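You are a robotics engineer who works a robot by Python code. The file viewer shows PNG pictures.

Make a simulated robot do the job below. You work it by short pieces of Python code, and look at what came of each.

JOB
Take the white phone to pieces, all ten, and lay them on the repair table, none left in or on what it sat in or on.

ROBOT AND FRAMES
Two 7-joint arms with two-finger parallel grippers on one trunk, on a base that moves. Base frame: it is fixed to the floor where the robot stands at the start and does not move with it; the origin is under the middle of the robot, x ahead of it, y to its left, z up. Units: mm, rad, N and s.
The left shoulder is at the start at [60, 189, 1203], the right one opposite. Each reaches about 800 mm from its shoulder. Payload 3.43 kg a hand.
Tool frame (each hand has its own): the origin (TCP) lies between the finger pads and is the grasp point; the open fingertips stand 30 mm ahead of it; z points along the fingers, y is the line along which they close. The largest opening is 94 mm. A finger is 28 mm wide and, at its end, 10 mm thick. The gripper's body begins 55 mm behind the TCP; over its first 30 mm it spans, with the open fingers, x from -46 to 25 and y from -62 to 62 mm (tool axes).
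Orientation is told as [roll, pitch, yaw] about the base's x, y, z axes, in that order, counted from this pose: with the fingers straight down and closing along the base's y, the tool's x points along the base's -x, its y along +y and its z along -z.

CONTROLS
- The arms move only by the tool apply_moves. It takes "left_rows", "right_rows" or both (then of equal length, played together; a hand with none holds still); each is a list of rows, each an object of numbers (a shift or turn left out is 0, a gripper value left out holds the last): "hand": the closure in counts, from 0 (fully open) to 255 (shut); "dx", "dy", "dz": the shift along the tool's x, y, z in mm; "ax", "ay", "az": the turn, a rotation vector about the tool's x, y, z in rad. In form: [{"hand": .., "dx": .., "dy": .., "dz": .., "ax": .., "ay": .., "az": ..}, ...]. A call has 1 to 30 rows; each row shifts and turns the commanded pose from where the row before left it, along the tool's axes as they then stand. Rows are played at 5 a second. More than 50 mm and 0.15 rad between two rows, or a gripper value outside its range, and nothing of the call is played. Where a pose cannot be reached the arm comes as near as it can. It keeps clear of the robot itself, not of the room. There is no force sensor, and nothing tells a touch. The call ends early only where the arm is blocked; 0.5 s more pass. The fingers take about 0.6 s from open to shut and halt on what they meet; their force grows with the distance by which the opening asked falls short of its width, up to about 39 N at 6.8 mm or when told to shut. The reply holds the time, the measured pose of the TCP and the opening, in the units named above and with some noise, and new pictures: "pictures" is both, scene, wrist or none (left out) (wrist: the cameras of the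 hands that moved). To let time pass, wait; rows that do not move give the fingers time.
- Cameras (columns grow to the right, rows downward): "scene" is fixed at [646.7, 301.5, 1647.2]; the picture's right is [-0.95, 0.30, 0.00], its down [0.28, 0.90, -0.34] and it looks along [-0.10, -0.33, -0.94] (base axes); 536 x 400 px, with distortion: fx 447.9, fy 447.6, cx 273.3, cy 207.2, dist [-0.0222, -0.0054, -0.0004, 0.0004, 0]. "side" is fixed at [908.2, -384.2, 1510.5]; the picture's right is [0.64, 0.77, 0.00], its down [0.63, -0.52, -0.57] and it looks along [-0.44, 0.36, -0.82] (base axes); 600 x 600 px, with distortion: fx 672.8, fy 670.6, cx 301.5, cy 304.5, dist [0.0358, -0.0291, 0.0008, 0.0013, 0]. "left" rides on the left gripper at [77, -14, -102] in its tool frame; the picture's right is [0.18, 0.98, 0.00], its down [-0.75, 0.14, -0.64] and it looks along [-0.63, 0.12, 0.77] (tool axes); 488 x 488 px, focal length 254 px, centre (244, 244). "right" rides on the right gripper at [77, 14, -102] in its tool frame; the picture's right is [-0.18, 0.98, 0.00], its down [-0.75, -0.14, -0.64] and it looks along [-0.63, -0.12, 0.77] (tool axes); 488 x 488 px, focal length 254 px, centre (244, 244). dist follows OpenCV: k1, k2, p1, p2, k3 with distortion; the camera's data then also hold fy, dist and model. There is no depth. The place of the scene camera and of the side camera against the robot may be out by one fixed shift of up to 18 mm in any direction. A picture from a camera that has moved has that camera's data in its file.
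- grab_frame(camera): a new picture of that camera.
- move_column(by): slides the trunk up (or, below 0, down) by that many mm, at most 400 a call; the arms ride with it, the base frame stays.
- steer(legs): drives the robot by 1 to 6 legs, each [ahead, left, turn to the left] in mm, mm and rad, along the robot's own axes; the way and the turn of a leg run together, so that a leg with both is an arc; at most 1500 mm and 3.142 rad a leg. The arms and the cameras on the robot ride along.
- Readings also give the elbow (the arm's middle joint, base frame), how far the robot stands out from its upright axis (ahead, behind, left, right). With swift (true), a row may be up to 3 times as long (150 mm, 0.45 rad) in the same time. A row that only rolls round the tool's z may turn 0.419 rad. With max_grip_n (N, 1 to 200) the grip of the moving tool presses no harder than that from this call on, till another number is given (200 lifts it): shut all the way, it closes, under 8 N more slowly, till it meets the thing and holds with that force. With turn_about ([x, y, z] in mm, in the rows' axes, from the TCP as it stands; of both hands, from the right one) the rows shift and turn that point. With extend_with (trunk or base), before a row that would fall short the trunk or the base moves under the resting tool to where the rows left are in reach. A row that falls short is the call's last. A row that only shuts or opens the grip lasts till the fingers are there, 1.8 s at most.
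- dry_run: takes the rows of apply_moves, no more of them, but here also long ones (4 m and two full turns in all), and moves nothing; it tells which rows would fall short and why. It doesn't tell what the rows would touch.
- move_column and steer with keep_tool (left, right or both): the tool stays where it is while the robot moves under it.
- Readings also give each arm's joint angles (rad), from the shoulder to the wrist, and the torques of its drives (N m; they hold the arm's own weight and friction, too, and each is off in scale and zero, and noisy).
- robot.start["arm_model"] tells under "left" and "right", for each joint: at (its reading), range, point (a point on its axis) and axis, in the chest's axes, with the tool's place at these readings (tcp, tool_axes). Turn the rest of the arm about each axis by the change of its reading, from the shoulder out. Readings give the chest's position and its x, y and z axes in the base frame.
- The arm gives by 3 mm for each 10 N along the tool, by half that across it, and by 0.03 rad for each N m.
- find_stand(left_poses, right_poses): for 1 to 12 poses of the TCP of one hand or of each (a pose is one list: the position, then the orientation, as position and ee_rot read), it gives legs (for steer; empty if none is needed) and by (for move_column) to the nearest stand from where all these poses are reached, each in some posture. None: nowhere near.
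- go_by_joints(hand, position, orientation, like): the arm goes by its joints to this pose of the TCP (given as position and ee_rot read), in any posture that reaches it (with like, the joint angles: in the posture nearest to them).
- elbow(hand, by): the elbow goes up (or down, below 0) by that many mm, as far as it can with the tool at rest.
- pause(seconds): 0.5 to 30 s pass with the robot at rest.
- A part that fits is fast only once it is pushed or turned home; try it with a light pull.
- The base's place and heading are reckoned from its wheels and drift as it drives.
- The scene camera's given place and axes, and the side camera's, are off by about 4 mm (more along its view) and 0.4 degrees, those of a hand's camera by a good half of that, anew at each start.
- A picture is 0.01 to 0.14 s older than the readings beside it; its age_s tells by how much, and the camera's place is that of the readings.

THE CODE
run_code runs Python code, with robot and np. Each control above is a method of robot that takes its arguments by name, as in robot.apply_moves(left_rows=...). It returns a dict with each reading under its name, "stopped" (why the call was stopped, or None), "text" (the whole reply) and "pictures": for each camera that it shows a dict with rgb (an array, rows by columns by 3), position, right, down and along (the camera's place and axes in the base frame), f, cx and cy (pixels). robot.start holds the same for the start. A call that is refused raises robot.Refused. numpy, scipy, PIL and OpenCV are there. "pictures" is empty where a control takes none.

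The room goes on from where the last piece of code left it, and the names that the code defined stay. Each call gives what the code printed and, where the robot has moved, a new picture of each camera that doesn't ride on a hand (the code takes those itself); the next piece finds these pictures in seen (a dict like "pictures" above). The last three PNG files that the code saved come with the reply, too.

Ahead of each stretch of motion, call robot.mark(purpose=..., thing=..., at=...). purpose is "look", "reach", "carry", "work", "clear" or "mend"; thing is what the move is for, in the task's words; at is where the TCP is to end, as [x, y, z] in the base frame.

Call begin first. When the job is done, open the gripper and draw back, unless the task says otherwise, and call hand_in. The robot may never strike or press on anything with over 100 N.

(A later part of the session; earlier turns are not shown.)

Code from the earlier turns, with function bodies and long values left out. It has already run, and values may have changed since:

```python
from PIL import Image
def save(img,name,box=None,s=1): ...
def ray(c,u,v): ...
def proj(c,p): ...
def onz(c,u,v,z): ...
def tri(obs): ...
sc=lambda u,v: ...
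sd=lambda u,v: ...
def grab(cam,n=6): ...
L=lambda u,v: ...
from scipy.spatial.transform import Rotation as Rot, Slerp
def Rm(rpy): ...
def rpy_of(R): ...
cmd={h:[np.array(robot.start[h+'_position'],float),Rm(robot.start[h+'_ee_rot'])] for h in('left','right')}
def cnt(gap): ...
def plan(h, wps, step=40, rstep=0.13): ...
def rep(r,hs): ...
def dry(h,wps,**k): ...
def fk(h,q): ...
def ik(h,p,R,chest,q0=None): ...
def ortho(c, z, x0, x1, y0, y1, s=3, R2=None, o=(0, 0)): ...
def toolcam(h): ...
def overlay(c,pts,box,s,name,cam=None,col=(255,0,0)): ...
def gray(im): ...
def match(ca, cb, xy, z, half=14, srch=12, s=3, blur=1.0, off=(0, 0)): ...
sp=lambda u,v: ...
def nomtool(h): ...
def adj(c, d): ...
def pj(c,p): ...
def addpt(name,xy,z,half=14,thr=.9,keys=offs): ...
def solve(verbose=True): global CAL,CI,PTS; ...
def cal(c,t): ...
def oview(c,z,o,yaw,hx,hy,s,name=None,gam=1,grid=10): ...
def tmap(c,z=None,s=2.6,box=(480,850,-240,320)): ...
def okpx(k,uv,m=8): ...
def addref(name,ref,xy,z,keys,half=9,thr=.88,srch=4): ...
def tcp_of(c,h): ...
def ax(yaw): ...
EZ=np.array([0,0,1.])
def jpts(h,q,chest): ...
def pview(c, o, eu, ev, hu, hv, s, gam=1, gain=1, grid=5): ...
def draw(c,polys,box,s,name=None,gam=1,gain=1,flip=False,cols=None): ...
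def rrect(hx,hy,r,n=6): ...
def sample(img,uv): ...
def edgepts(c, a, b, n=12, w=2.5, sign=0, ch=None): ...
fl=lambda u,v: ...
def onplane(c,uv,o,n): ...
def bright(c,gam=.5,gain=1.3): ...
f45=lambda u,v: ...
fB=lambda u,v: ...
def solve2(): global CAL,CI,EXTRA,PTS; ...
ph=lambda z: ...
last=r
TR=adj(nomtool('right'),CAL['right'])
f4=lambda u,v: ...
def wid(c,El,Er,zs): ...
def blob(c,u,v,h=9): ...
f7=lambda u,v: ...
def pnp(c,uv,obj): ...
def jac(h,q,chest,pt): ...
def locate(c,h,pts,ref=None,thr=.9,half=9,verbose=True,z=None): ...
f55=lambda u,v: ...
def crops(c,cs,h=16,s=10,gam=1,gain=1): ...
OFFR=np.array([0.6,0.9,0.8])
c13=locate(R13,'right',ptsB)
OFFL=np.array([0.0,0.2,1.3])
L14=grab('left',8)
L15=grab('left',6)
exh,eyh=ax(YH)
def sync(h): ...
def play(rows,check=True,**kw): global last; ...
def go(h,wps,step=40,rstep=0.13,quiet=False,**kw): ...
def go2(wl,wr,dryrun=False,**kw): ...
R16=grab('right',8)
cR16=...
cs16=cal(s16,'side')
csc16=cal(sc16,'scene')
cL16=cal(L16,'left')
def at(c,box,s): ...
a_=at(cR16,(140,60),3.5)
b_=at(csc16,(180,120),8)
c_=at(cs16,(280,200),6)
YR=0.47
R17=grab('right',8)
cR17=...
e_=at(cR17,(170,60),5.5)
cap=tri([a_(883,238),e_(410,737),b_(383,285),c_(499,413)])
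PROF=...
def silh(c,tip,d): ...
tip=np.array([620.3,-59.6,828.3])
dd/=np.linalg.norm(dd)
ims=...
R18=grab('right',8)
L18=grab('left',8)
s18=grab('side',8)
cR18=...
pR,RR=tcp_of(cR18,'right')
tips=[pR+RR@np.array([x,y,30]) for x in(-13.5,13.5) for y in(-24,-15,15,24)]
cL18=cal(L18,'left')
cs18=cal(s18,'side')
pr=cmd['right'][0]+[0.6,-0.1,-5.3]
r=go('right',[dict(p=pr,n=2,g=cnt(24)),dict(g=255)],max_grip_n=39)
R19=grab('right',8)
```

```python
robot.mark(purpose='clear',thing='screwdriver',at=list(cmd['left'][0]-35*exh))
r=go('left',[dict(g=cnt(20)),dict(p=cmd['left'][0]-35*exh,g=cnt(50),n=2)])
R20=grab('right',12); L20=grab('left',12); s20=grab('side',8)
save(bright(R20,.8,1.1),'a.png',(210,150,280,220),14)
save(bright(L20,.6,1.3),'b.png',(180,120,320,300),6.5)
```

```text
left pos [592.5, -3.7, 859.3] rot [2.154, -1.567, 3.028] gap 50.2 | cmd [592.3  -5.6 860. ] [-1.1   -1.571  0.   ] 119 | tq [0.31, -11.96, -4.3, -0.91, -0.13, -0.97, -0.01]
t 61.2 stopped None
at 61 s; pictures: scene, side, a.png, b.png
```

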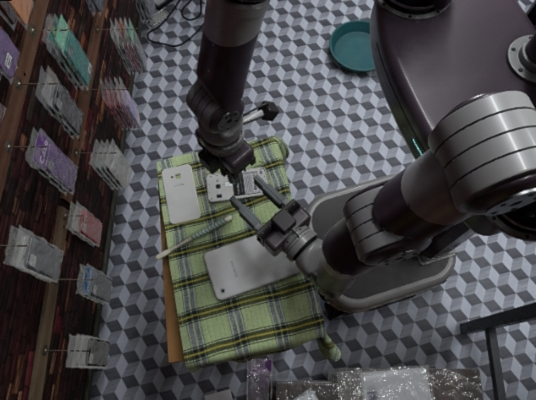

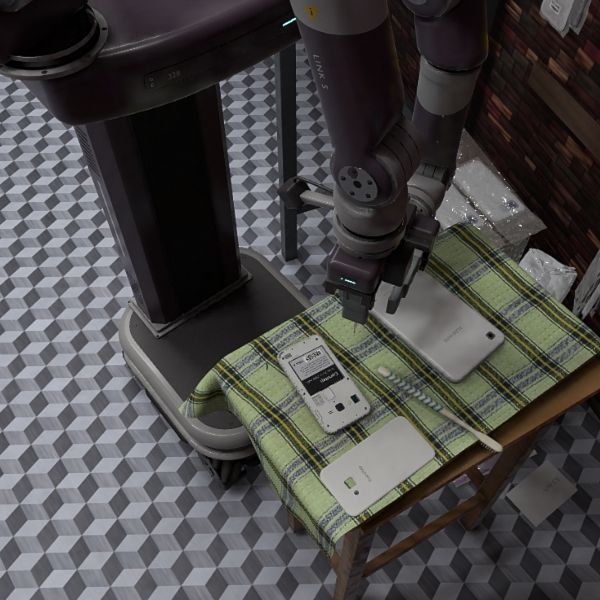

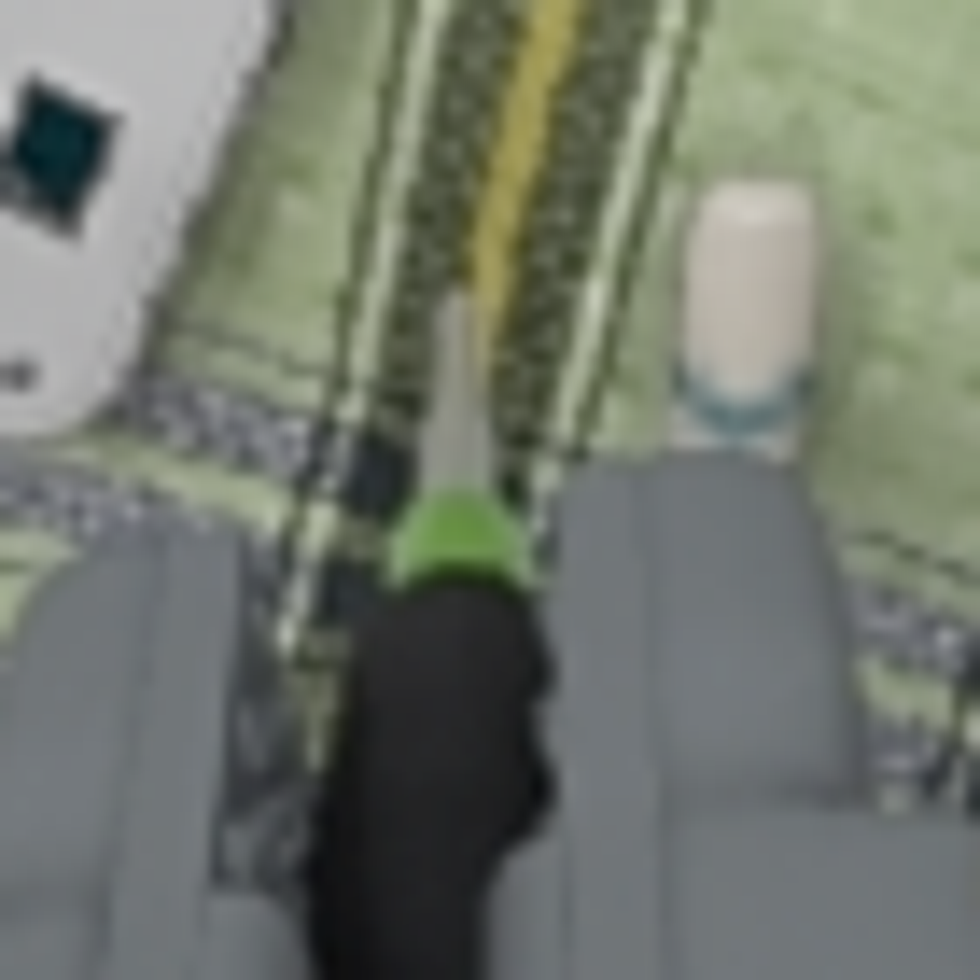

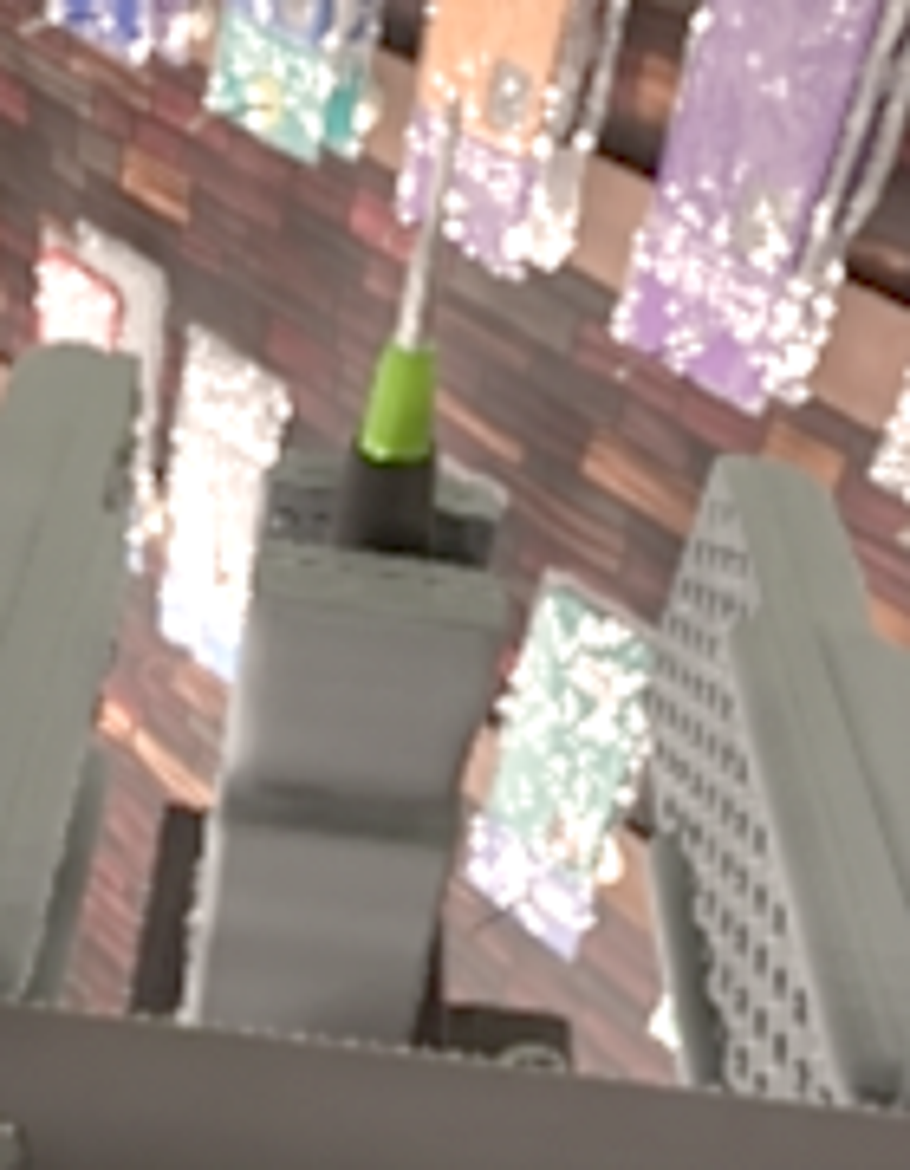

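```python
cR20=cal(R20,'right'); cL20=cal(L20,'left'); pR,RR=tcp_of(cR20,'right'); print(pR)
tipuv=(210+(457+.5)/14-.5,150+(287+.5)/14-.5); print(tipuv)
for z in(76,78,80,82): print(z,onplane(TR,[tipuv],np.array([0,0,z]),EZ).round(2))
g_=lambda u,v:(180+(u+.5)/6.5-.5,120+(v+.5)/6.5-.5)
def inR(uv,y): return ((onplane(cL20,uv,pR+RR[:,1]*y,RR[:,1])-pR)@RR).round(2)
print('tip',inR([g_(455,103)],0),'cone front',inR([g_(414,345)],0),'cone back',inR([g_(397,448)],0))
ed=lambda a,b,y,n=5:inR(edgepts(L20,g_(*a),g_(*b),n=n,w=1.5),y)
a=ed((378,365),(362,440),0,3); b=ed((436,365),(433,440),0,3); print('cone',a,b)
print('near finger pad corners',inR([g_(258,545),g_(503,572)],6.7),'far finger',inR([g_(272,478),g_(500,503)],-6.7))
save(np.hstack([pview(cL20,pR+RR@[0,y,45],RR[:,0],-RR[:,2],25,45,12,.6,1.3) for y in(0,6.7)]),'a.png')
```

```text
[621.25199469 -57.50110472 907.59270622]
(242.17857142857144, 170.03571428571428)
76 [[ 2.58 -0.25 76.  ]]
78 [[ 1.73 -0.43 78.  ]]
80 [[ 0.87 -0.62 80.  ]]
82 [[ 0.02 -0.8  82.  ]]
tip [[ 2.85 -0.   78.26]] cone front [[ 2.36 -0.   53.12]] cone back [[ 2.08 -0.   40.83]]
cone [[ 5.82 -0.   48.71]
 [ 5.99  0.   45.72]
 [ 6.02  0.   42.66]] [[-0.23 -0.   49.83]
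 [-0.88  0.   46.96]
 [-1.39 -0.   44.01]]
near finger pad corners [[ 15.84   6.7   29.78]
 [-11.81   6.7   31.22]] far finger [[ 15.31  -6.7   30.87]
 [-11.72  -6.7   32.41]]
at 61 s; pictures: a.png
```

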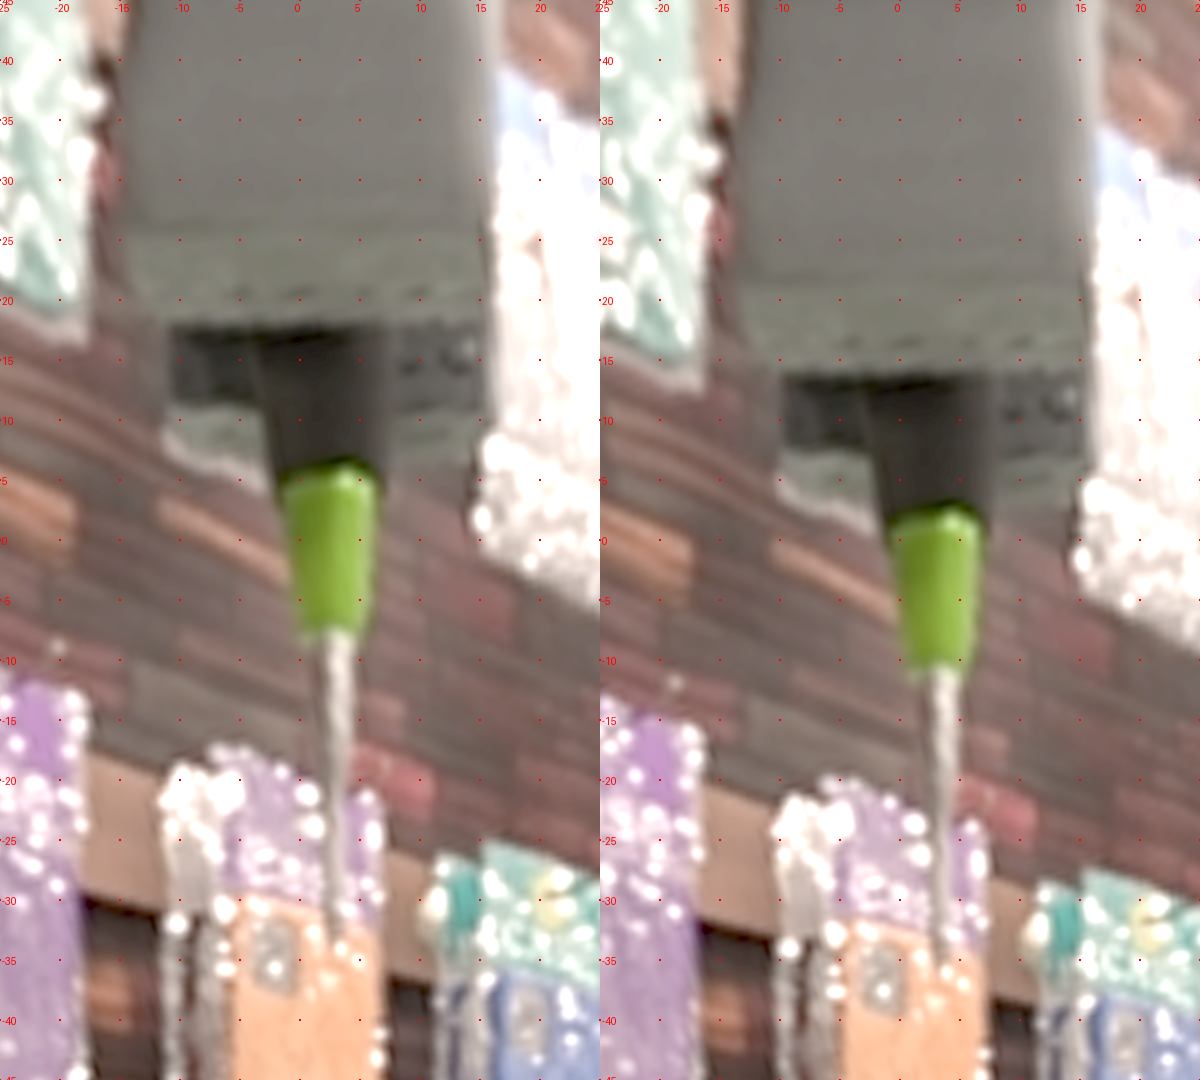

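```python
PCN=np.array([610.4,-96.7]); YP=-0.15; exp_,eyp=ax(YP)
PTSR=[(x,y) for x in range(525,720,6) for y in range(-200,0,6) if not(abs((np.array([x,y])-PCN)@exp_[:2])<80 and abs((np.array([x,y])-PCN)@eyp[:2])<46) and not(x>688 and y<-38)]
cR20=locate(R20,'right',PTSR,thr=.93); cR16=locate(R16,'right',PTSR,thr=.93); cL15=locate(L15,'left',PTSR,thr=.93); cL14=locate(L14,'left',PTSR,thr=.93)
ZF=738.2
save(np.hstack([oview(c,ZF,PCN,YP,72,38,6,gam=.8) for c in(c13,cR20,cL15,cal(s20,'side'))]),'a.png')
```

```text
227 pts rms 0.57 tcp [619.56 -58.34 907.98] [ 0.0067 -0.0049  0.4705] given [621.25 -57.5  907.59] tips over table 147.28
210 pts rms 0.62 tcp [ 616.6  -147.92 1002.3 ] [ 0.001   0.0001 -0.3003] given [ 617.7  -148.06 1001.65] tips over table 241.6
89 pts rms 0.51 tcp [611.13   9.32 793.17] [-0.0002  0.0003  0.0193] given [611.8    7.69 792.37] tips over table 32.47
72 pts rms 0.32 tcp [611.06   9.43 776.11] [ 0.0013 -0.002   0.0197] given [613.26   8.5  774.55] tips over table 15.41
at 61 s; pictures: a.png
```

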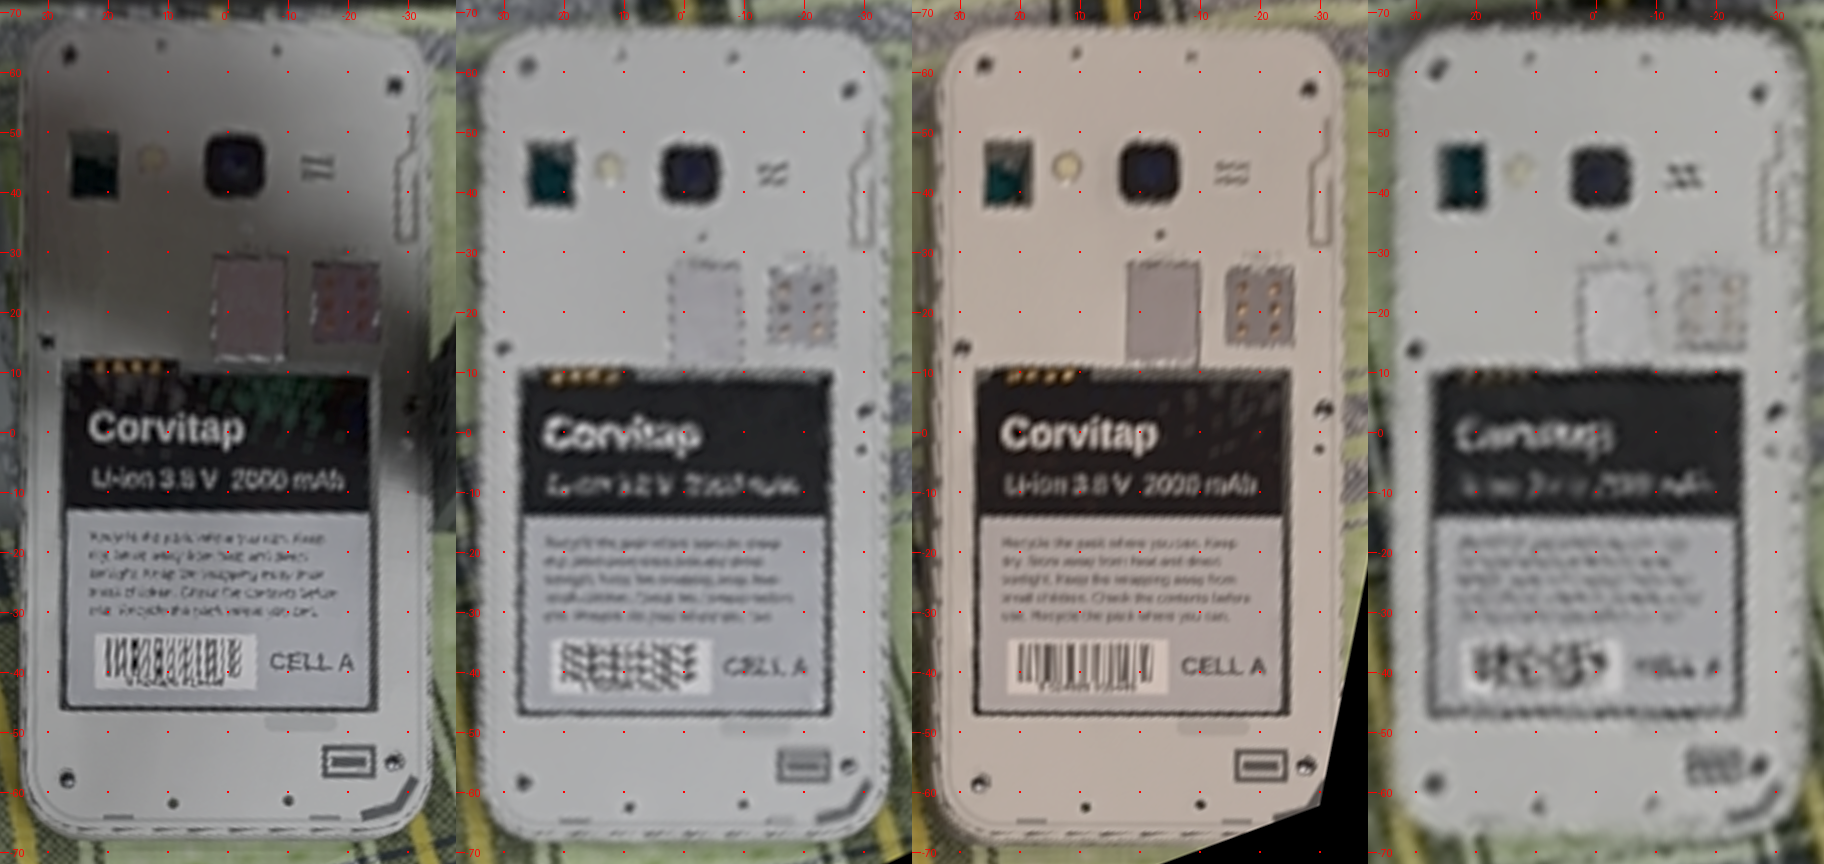

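```python
SCW={1:(-58.4,26.6),2:(-55.6,-27.6),3:(13.9,29.8),4:(3.7,-30.4),5:(61.0,26.0),6:(56.9,-27.8)}
def W(x,y,z=None): return np.array([*PCN,ZF if z is None else z])+x*exp_+y*eyp
TIP=np.array([1.2,-0.4,77.5])
LEAN=0.873; YLH=YP-np.pi/2; RLH=Rm([0,-LEAN,YLH])
def hold(x,y,dz): return W(x,y)+[0,0,dz]-RLH@np.array([14,0,30.])-OFFL
def bit(k,yaw,dz,R=None): R=Rm([0,0,yaw]); return dict(p=W(*SCW[k])+[0,0,dz]-R@TIP-OFFR,R=R)
robot.mark(purpose='reach',thing='screw',at=list(bit(5,YR,0)['p']))
wr=[dict(bit(5,YR,45),n=3),dict(bit(5,YR,7),n=3)]
wl=[dict(p=[580,0,858],R=Rm([0,-1.35,-1.3]),g=cnt(25),n=3),dict(p=hold(-48,15,40),R=RLH,g=cnt(6),n=5),dict(p=hold(-48,15,5),n=2)]
go2(wl,wr,dryrun=True)
print(robot.dry_run(right_rows=[dict(az=0.4)]*3,turn_about=[1.2,-.4,77.5])['text'])
```

```text
10 every row is in reach
every row is in reach
at 61 s; pictures: scene, side
```

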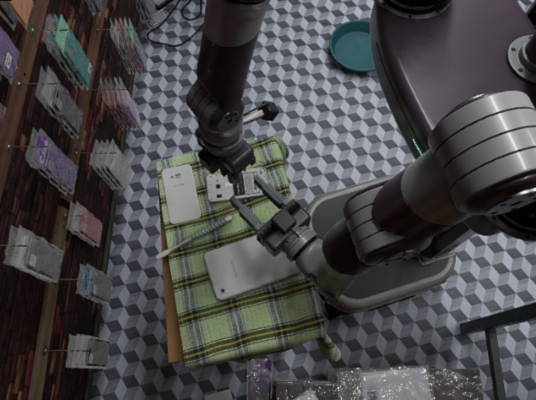

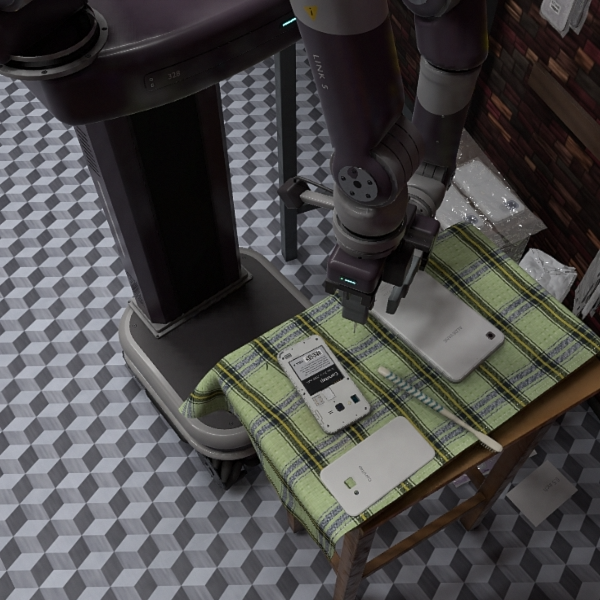

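```python
r=go2(wl,wr); print(r['left_joint angles'],r['right_joint angles'])
R21=grab('right',10); L21=grab('left',10)
save(bright(R21,.8,1.1),'a.png',(200,130,290,220),11)
save(bright(L21,.7,1.2),'b.png',(180,120,488,330),4.5)
```

```text
left pos [567.8, -59.6, 771.3] rot [0.0, -0.877, -1.727] gap 6.5 | cmd [567.3 -61.1 771.9] [ 0.    -0.873 -1.721] 239 | tq [0.17, -14.13, -6.28, -1.46, 0.25, -0.67, -0.05]
right pos [674.9, -79.9, 822.2] rot [0.006, 0.001, 0.469] gap 11.0 | cmd [674.9 -80.1 821.9] [0.   0.   0.47] 255 | tq [0.44, -15.23, -7.63, -3.19, 0.01, 0.01, -0.05]
t 63.6 stopped None
[-0.274, 1.049, 1.141, 0.709, -1.656, -0.873, 0.312] [-0.253, 1.059, 0.354, 1.365, 0.01, 0.361, -0.223]
at 64 s; pictures: scene, side, a.png, b.png
```

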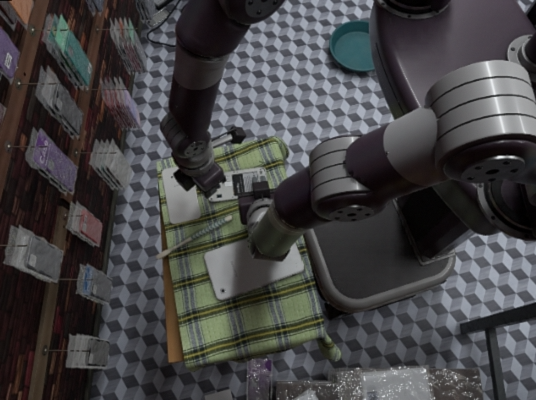

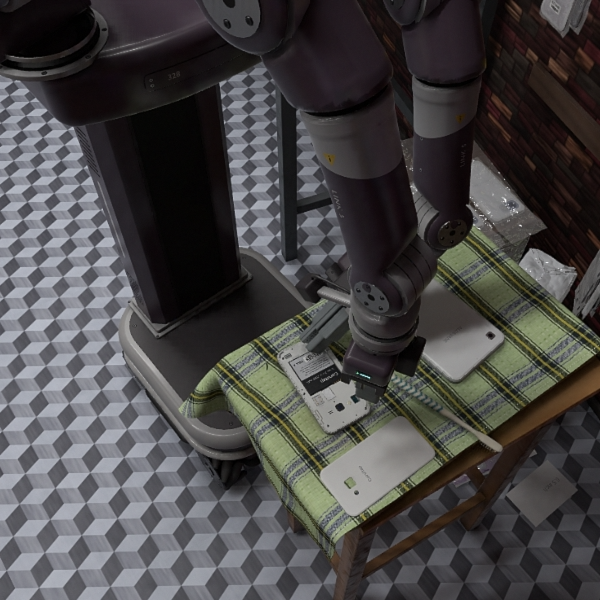

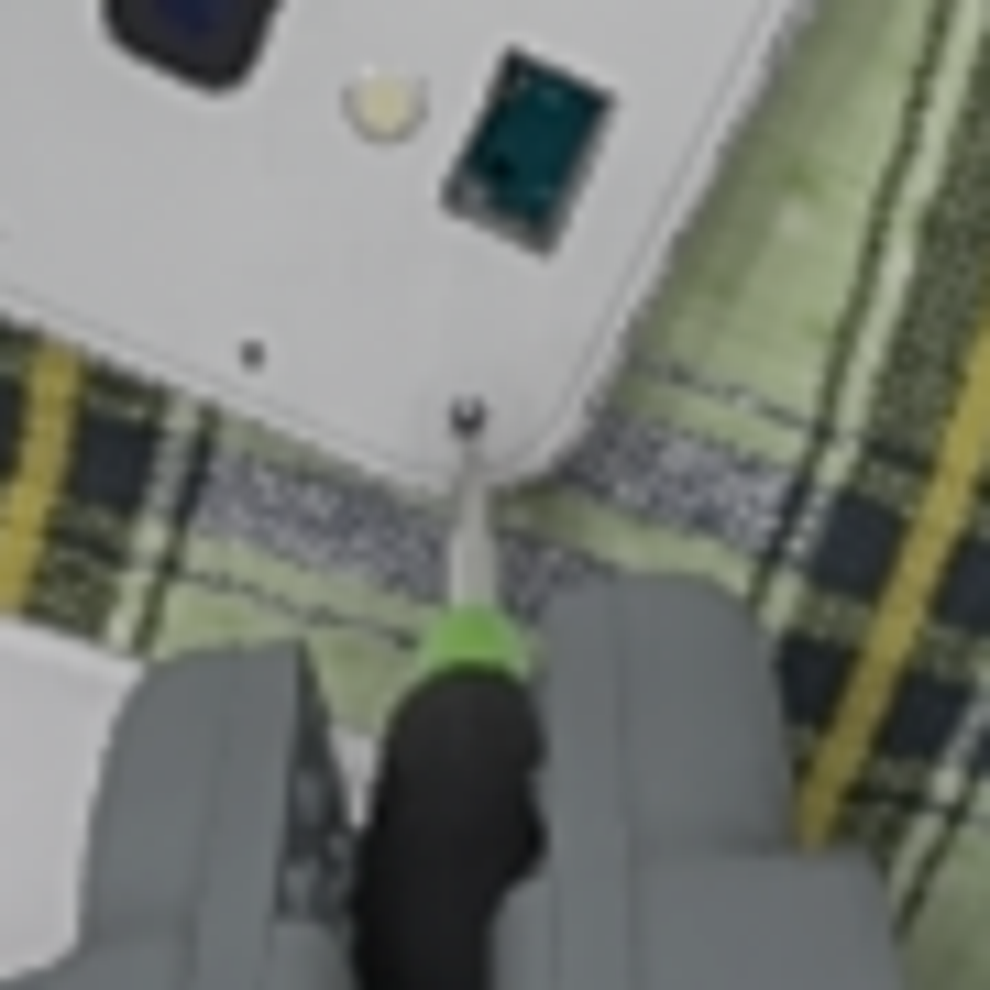

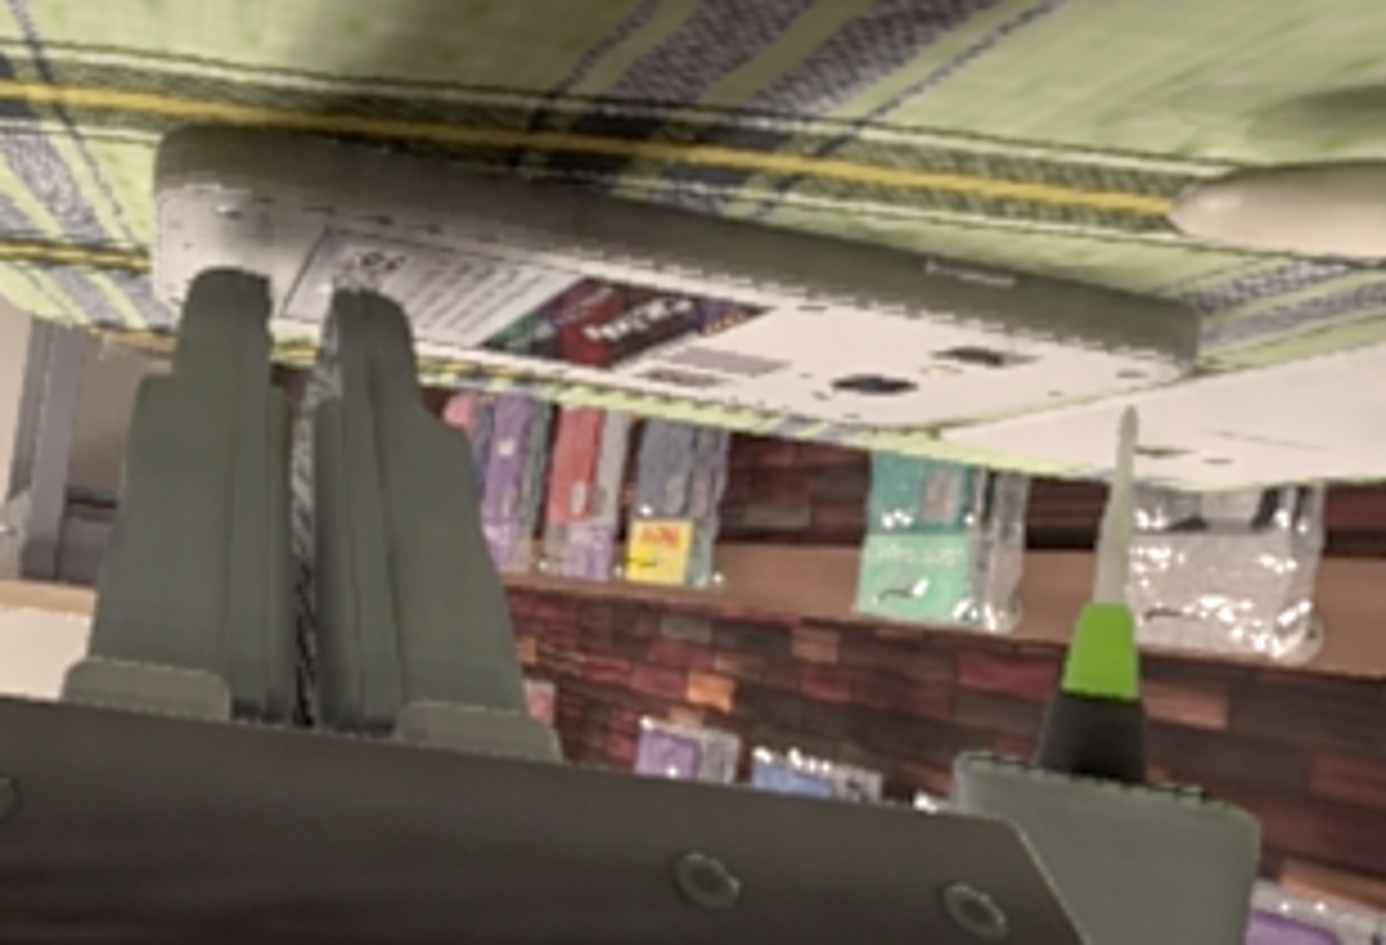

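```python
def sub(c,u0,v0,h,s,gam=.8,gain=1.1):
    return np.array(Image.fromarray(bright(c,gam,gain)).crop((u0-h,v0-h,u0+h,v0+h)).resize((2*h*s,2*h*s),Image.BICUBIC))
def roll(h,d,mx=0.41):
    n=int(np.ceil(abs(d)/mx-1e-9)); return [dict(az=float(-d/n))]*n
def doroll(d,mx=0.41,**kw):
    r=play({'right':roll('right',d,mx)},**kw); cmd['right'][1]=cmd['right'][1]@Rot.from_rotvec([0,0,-d]).as_matrix(); return r
robot.mark(purpose='work',thing='white phone body',at=list(cmd['left'][0]-4.6*EZ))
r=go('left',[dict(p=cmd['left'][0]-4.6*EZ,n=3)])
V=[(YR,grab('right',8),grab('left',8))]
robot.mark(purpose='reach',thing='screw',at=list(bit(5,YR,0)['p']))
for d in(-1.55,-1.55):
    r=doroll(d); rep(r,['right']); V.append((V[-1][0]+d,grab('right',8),grab('left',8)))
save(np.vstack([np.hstack([sub(v[1],242,168,16,14) for v in V]),np.hstack([sub(v[2],431,211,16,14) for v in V])]),'a.png')
print(r['right_joint angles'])
```

```text
left pos [567.4, -59.1, 768.8] rot [0.001, -0.878, -1.725] gap 6.5 | cmd [567.3 -61.1 767.3] [ 0.    -0.873 -1.721] 239 | tq [0.34, -13.11, -5.62, -1.23, 0.03, -0.35, -0.05]
t 64.5 stopped None
right pos [676.9, -79.6, 822.1] rot [0.0, 0.005, -1.084] gap 11.0 | cmd [674.9 -80.1 821.9] [ 0.    0.   -1.08] 255 | tq [0.48, -15.33, -7.87, -3.27, -0.08, 0.01, -0.02]
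t 65.9 stopped None
right pos [674.1, -79.3, 822.2] rot [-0.002, 0.003, -2.63] gap 11.0 | cmd [674.9 -80.1 821.9] [ 0.    0.   -2.63] 255 | tq [0.73, -15.91, -7.45, -2.98, -0.1, -0.16, -0.03]
t 67.2 stopped None
[-0.253, 1.044, 0.379, 1.353, 0.007, 0.363, 2.88]
at 67 s; pictures: scene, side, a.png
```

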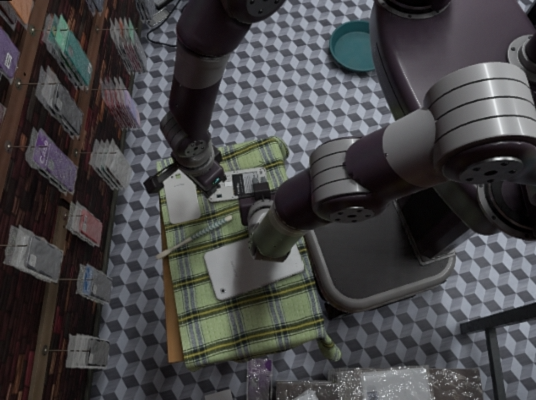

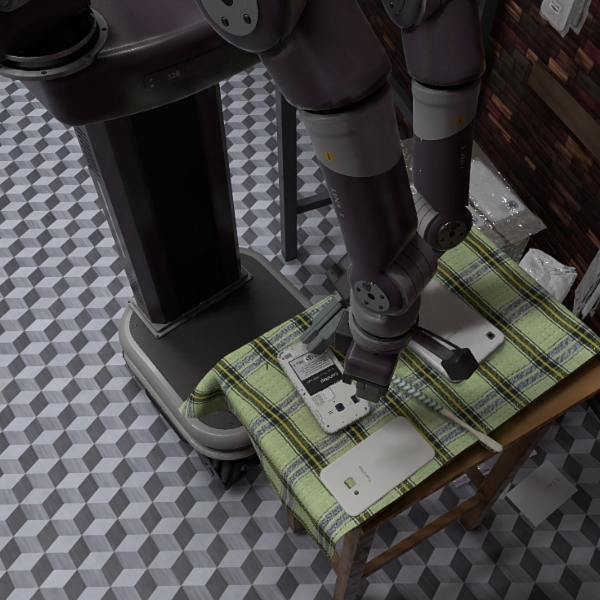

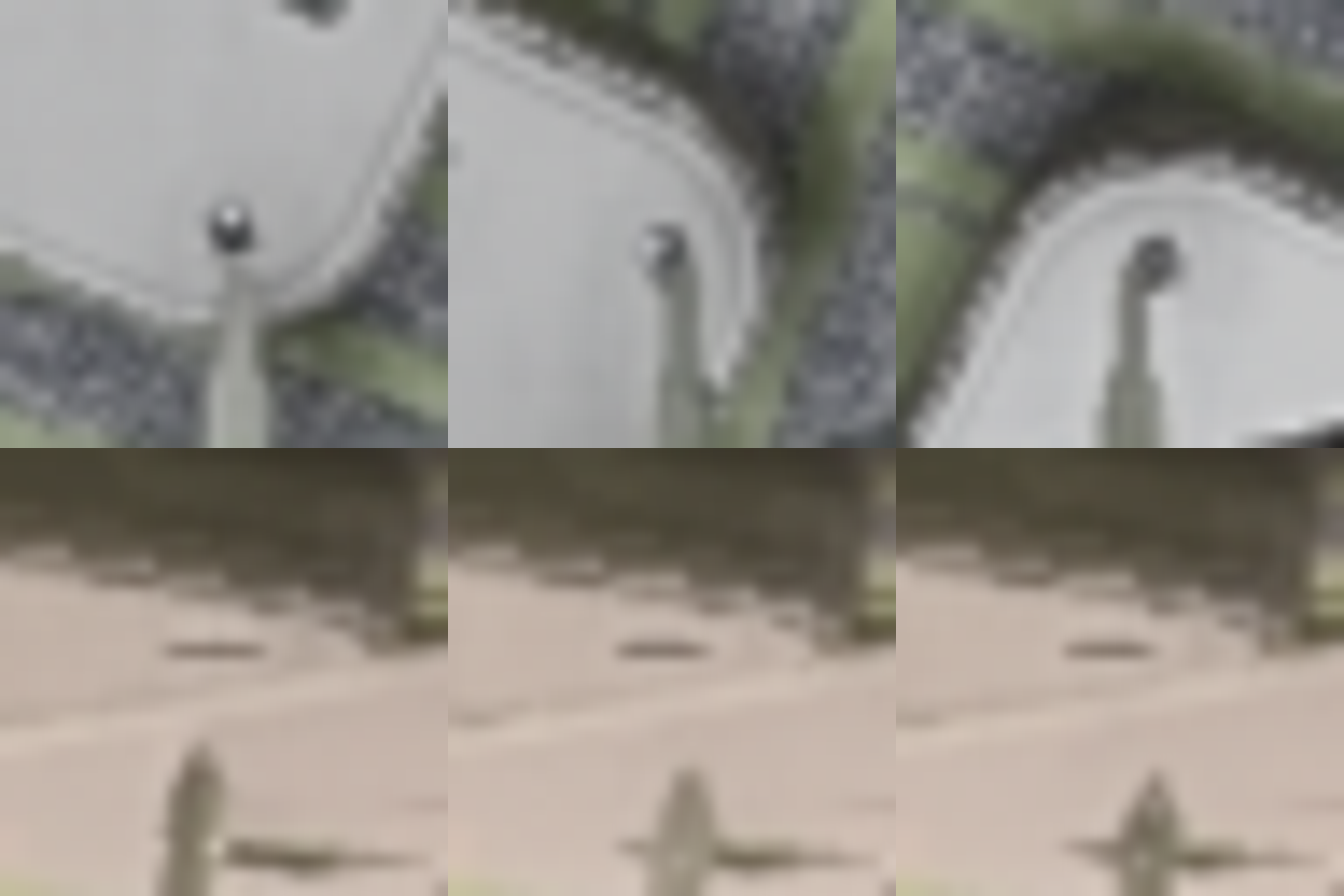

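```python
def pin(c,X,uv):
    # turn the camera so that X falls on uv
    d1=ray(c,*uv)[1]; d0=X-c['position']; d0/=np.linalg.norm(d0); Rr_=Rot.from_rotvec(np.cross(d1,d0)).as_matrix()
    o=dict(c)
    for k in('right','down','along'): o[k]=Rr_@c[k]
    return o
def tri2(obs):
    A_=np.zeros((3,3));b=np.zeros(3);rs=[]
    for c,uv in obs:
        o,d=ray(c,*uv);M=np.eye(3)-np.outer(d,d);A_+=M;b+=M@o;rs.append((o,M))
    p=np.linalg.solve(A_,b); return p,[round(float(np.linalg.norm(M@(p-o))),2) for o,M in rs]
cr=lambda u,v:(226+(u+.5)/14-.5,152+(v+.5)/14-.5); cl_=lambda u,v:(415+(u+.5)/14-.5,195+(v+.5)/14-.5)
X=W(*SCW[5]); rel=[]
for v,sr,tl in zip(V,[(231,226),(213,250),(259,263)],[(203,294),(240,317),(261,322)]):
    cR=pin(cal(v[1],'right'),X,cr(*sr)); cL=pin(cal(v[2],'left'),X,cl_(214,203))
    p,res=tri2([(cR,tipuv),(cL,cl_(*tl))]); rel.append(p-X); pR,RR=tcp_of(cal(v[1],'right'),'right')
    print(round(v[0],2),(p-X).round(2),res,'tool',(RR.T@(p-pR)).round(2),'scr px',(pj(cal(v[1],'right'),X)[0]-cr(*sr)).round(1),(pj(cal(v[2],'left'),X)[0]-cl_(214,203)).round(1))
A_=np.vstack([np.hstack([np.eye(2),Rm([0,0,v[0]])[:2,:2]]) for v in V]); b=np.concatenate([q[:2] for q in rel])
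x=np.linalg.lstsq(A_,b,rcond=None)[0]; print('axis-screw',x[:2].round(2),'ecc',x[2:].round(2),(A_@x-b).round(2))
```

```text
0.47 [0.04 0.14 3.93] [0.08, 0.08] tool [ 1.73 -1.28 79.41] scr px [-1.1 -0.5] [3.1 1. ]
-1.08 [0.55 1.84 4.99] [0.1, 0.1] tool [ 1.61 -0.36 79.65] scr px [ 0.3 -0.8] [3.1 1.1]
-2.63 [1.59 1.89 4.99] [0.27, 0.27] tool [ 1.19 -0.08 80.32] scr px [ 0.5 -1. ] [2.8 1.1]
axis-screw [0.98 1.02] ecc [ 1.04 -0.27] [ 0.13  0.16 -0.3  -0.03  0.17 -0.13]
at 67 s; pictures: none, as the robot has not moved
```

```python
TIP=np.array([1.04,-0.27,80.])
r=go('right',[dict(p=cmd['right'][0]+[-1.6,-1.9,-2.5],n=3)])
def look(k=None,hR=12,hL=12,s=18,name='a.png',n=8):
    global cRn,cLn,Rn,Ln,uL
    Rn=grab('right',n); Ln=grab('left',n); cRn=cal(Rn,'right'); cLn=cal(Ln,'left')
    uL=pj(cLn,W(*SCW[k]))[0].round().astype(int)+[0,3]
    im=np.hstack([sub(Rn,242,169,hR,s),sub(Ln,*uL,hL,s)]); save(im,name); print('left crop centre',uL)
    return im
look(5);
```

```text
right pos [674.2, -81.5, 819.9] rot [-0.002, 0.003, -2.628] gap 11.0 | cmd [673.3 -82.  819.4] [ 0.    0.   -2.63] 255 | tq [0.5, -15.88, -7.49, -2.99, -0.07, -0.11, -0.03]
t 67.9 stopped None
left crop centre [433 213]
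at 68 s; pictures: scene, side, a.png
```

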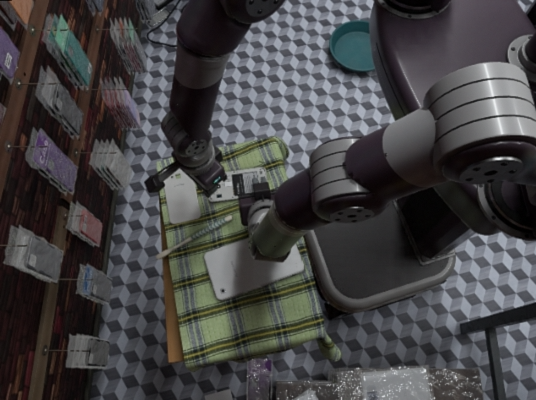

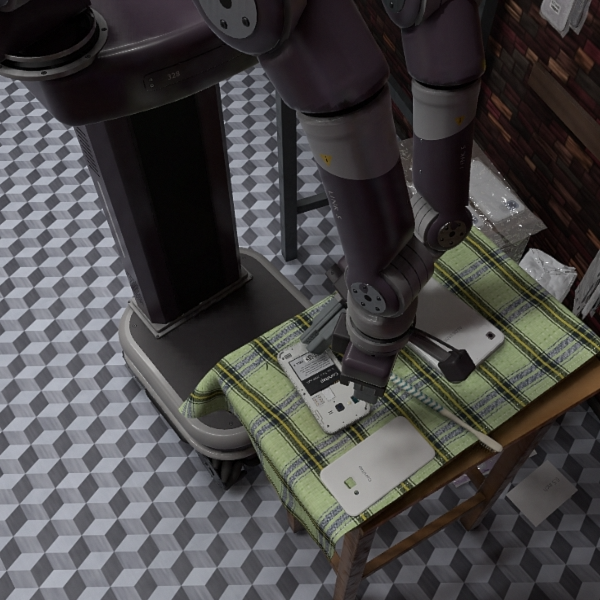

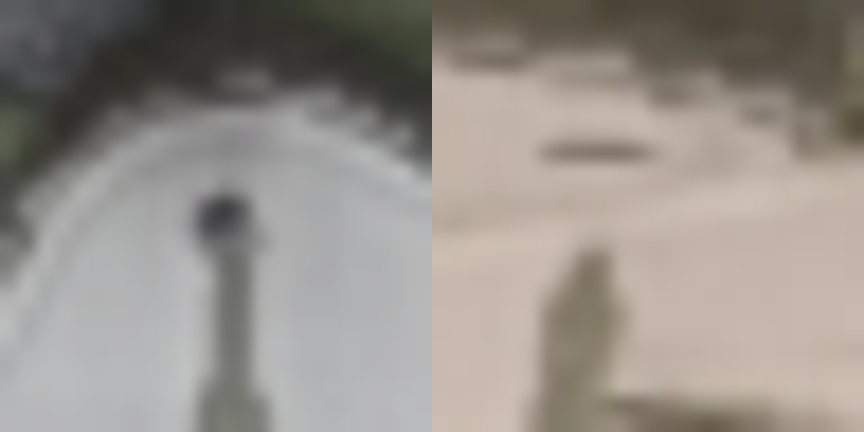

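```python
robot.mark(purpose='work',thing='screw',at=list(cmd['right'][0]-4*EZ))
Lpre=Ln
r=go('right',[dict(p=cmd['right'][0]-4.2*EZ,n=4)]); rep(r,['left'])
look(5);
```

```text
right pos [673.5, -81.3, 818.2] rot [-0.002, 0.0, -2.627] gap 11.0 | cmd [673.3 -82.  815.2] [ 0.    0.   -2.63] 255 | tq [-0.18, -14.04, -6.49, -2.55, -0.01, -0.15, -0.01]
t 69.0 stopped None
left pos [567.1, -59.0, 768.8] rot [0.001, -0.878, -1.725] gap 6.5 | cmd [567.3 -61.1 767.3] [ 0.    -0.873 -1.721] 239 | tq [-0.11, -12.59, -6.27, -1.48, 0.04, -0.4, -0.01]
t 69.0 stopped None
left crop centre [433 213]
at 69 s; pictures: scene, side, a.png
```

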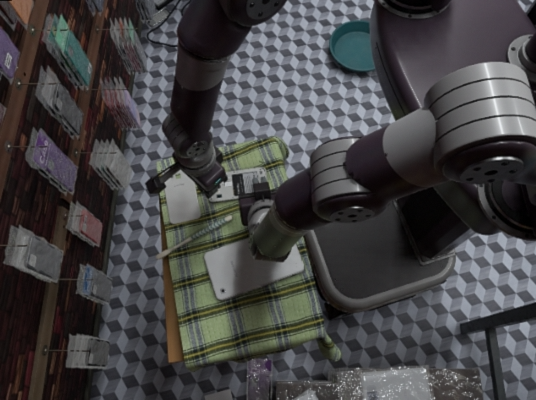

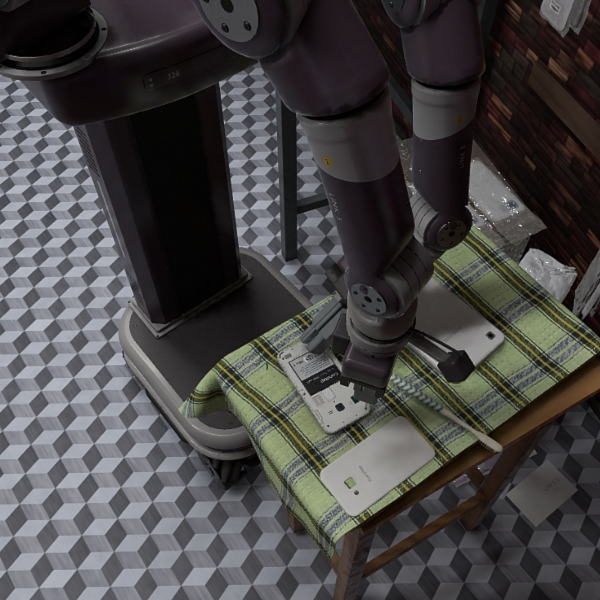

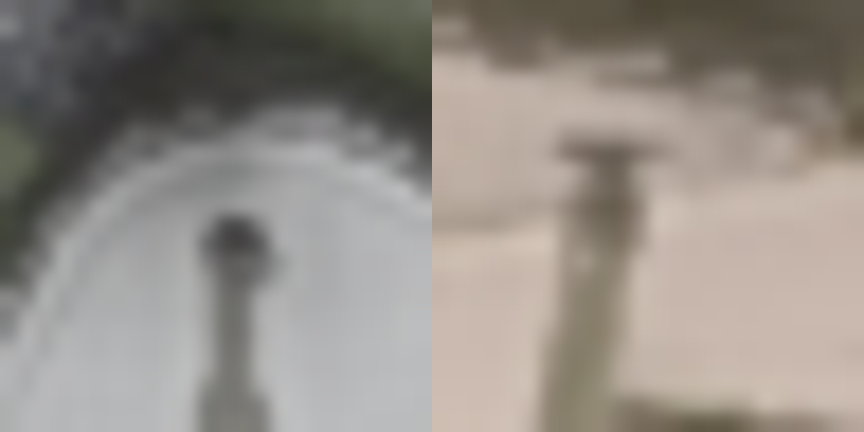

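```python
def turn(d,mx=0.41,rise=0):
    global last
    p,R=cmd['right']; rows=roll('right',d,mx)
    if rise: rows=[dict(q,dz=-rise/len(rows)) for q in rows]
    tx=robot.dry_run(right_rows=rows,turn_about=[float(v) for v in TIP])['text']
    assert 'every row' in tx,tx
    r=play({'right':rows},check=False,turn_about=[float(v) for v in TIP])
    R2_=R@Rot.from_rotvec([0,0,-d]).as_matrix(); cmd['right']=[p+R@TIP-R2_@TIP-rise*R[:,2],R2_]; rep(r,['right']); return r
L0=Ln
r=turn(2.85); rep(r,['left'])
look(5);
```

```text
right pos [675.0, -80.1, 817.4] rot [0.005, -0.002, 0.22] gap 11.0 | cmd [675.  -80.8 815.2] [0.   0.   0.22] 255 | tq [0.9, -14.46, -6.35, -2.27, -0.11, 0.04, 0.01]
t 70.9 stopped None
left pos [567.2, -58.9, 768.7] rot [0.001, -0.878, -1.725] gap 6.5 | cmd [567.3 -61.1 767.3] [ 0.    -0.873 -1.721] 239 | tq [0.07, -12.95, -5.85, -1.36, 0.08, -0.35, -0.01]
t 70.9 stopped None
left crop centre [433 213]
at 71 s; pictures: scene, side, a.png
```

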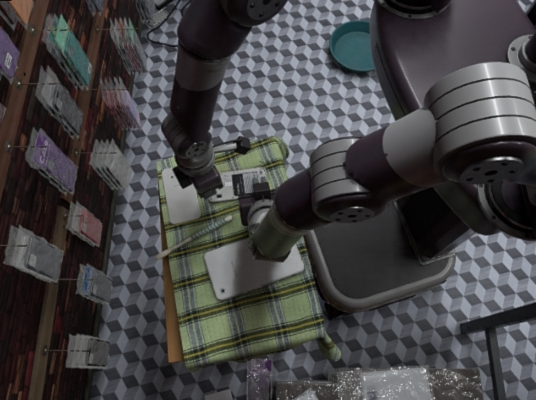

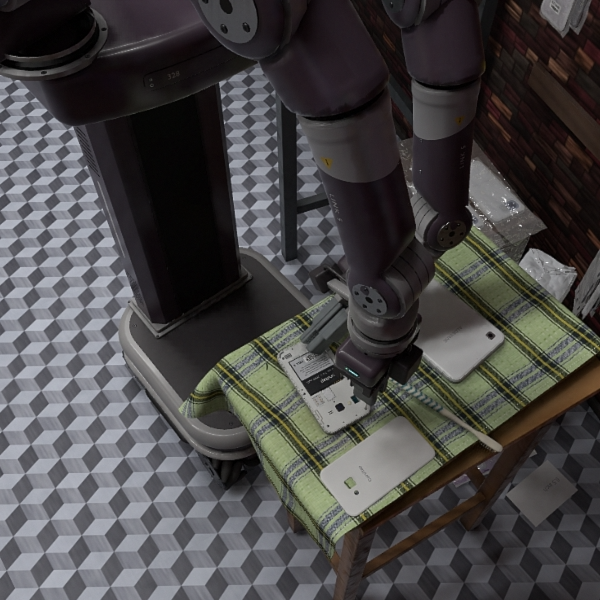

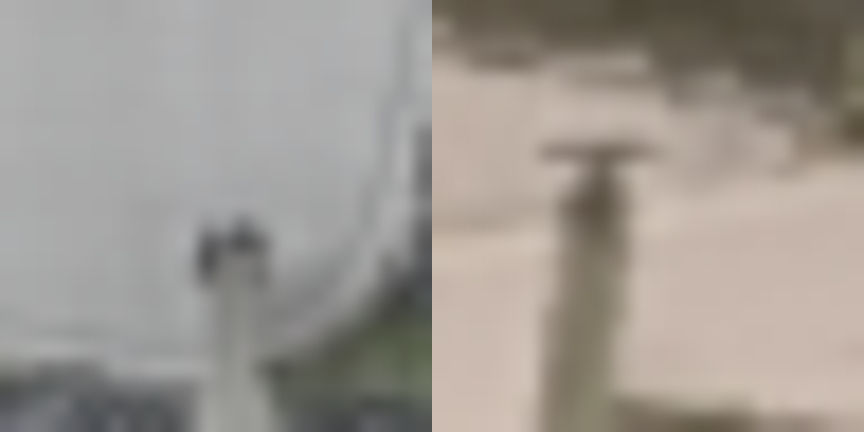

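```python
r=turn(2.87); rep(r,['left']); print(r['right_joint angles'])
look(5);
```

```text
right pos [672.9, -81.0, 817.4] rot [-0.002, 0.004, 3.095] gap 11.0 | cmd [673.  -81.5 815.2] [0.   0.   3.09] 255 | tq [0.67, -14.04, -6.59, -2.67, -0.12, 0.06, 0.06]
t 72.9 stopped None
left pos [567.2, -58.9, 768.7] rot [0.001, -0.878, -1.725] gap 6.5 | cmd [567.3 -61.1 767.3] [ 0.    -0.873 -1.721] 239 | tq [0.11, -12.46, -6.08, -1.5, 0.05, -0.36, -0.03]
t 72.9 stopped None
[-0.253, 1.03, 0.438, 1.312, 0.0, 0.356, -2.84]
left crop centre [433 213]
at 73 s; pictures: scene, side, a.png
```

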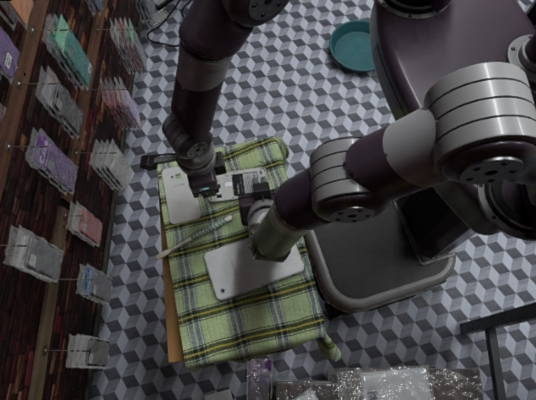

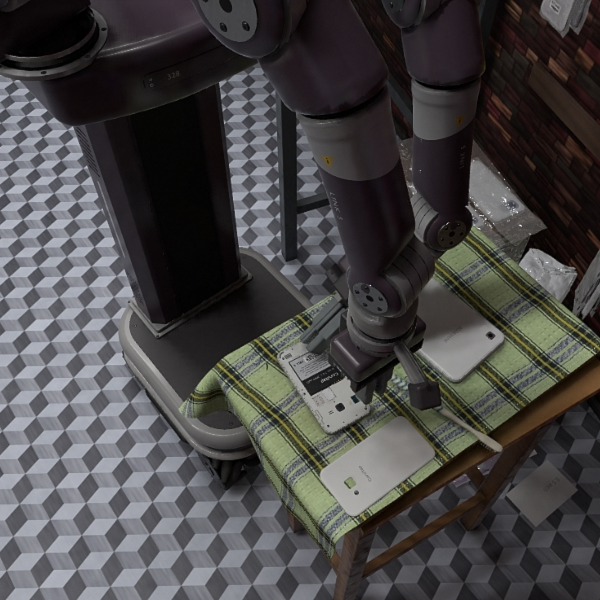

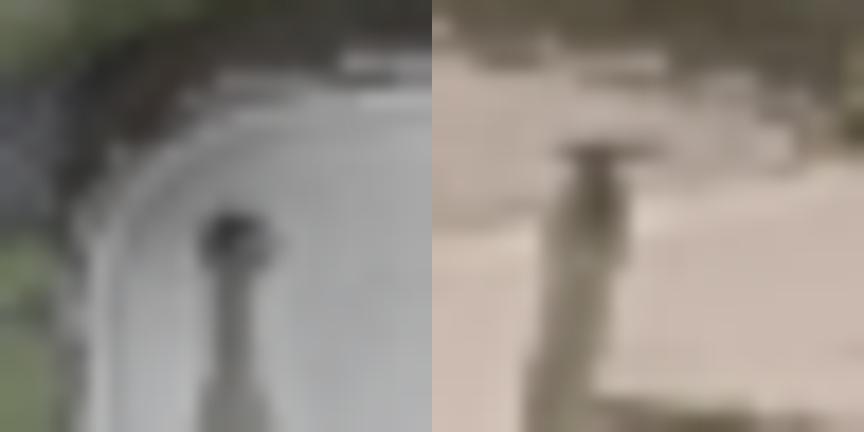

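```python
r=go('right',[dict(p=cmd['right'][0]+4.2*EZ,n=2)])
La=grab('left',16); Ra=grab('right',8)
u0,v0=430,211
save(np.hstack([sub(Lpre,u0,v0,10,24),sub(La,u0,v0,10,24),sub(Ra,242,169,10,24)]),'a.png')
for c in(Lpre,La): print(gray(c['rgb'])[206:214,425:436].round().astype(int))
```

```text
right pos [672.3, -81.9, 820.1] rot [-0.002, 0.003, 3.092] gap 11.0 | cmd [673.  -81.5 819.4] [0.   0.   3.09] 255 | tq [0.53, -15.04, -7.7, -3.32, -0.1, -0.02, 0.02]
t 73.7 stopped None
[[149 151 145 140 140 141 136 131  98  92 103]
 [149 151 153 151 152 153 153 153 141 135 135]
 [149 150 145 136 135 136 138 146 148 146 142]
 [150 145 112  97  94  92  92 103 127 142 139]
 [150 150 145 147 148 149 146 144 142 139 135]
 [147 148 148 146 146 147 146 145 143 145 150]
 [141 142 142 141 143 145 148 151 154 157 160]
 [148 151 154 153 150 148 153 155 155 154 153]]
[[141 143 146 139 137 136 128 125 104  94 102]
 [141 143 146 146 149 150 145 145 137 133 133]
 [144 139 129 130 133 131 127 128 139 144 141]
 [144 129  99  94  96  94  93  98 123 140 140]
 [145 142 141 142 144 143 141 138 140 141 138]
 [145 143 144 143 144 144 143 144 150 156 157]
 [143 142 135 143 151 154 156 158 161 162 162]
 [154 137 106 125 152 159 159 157 158 156 154]]
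at 74 s; pictures: scene, side, a.png
```

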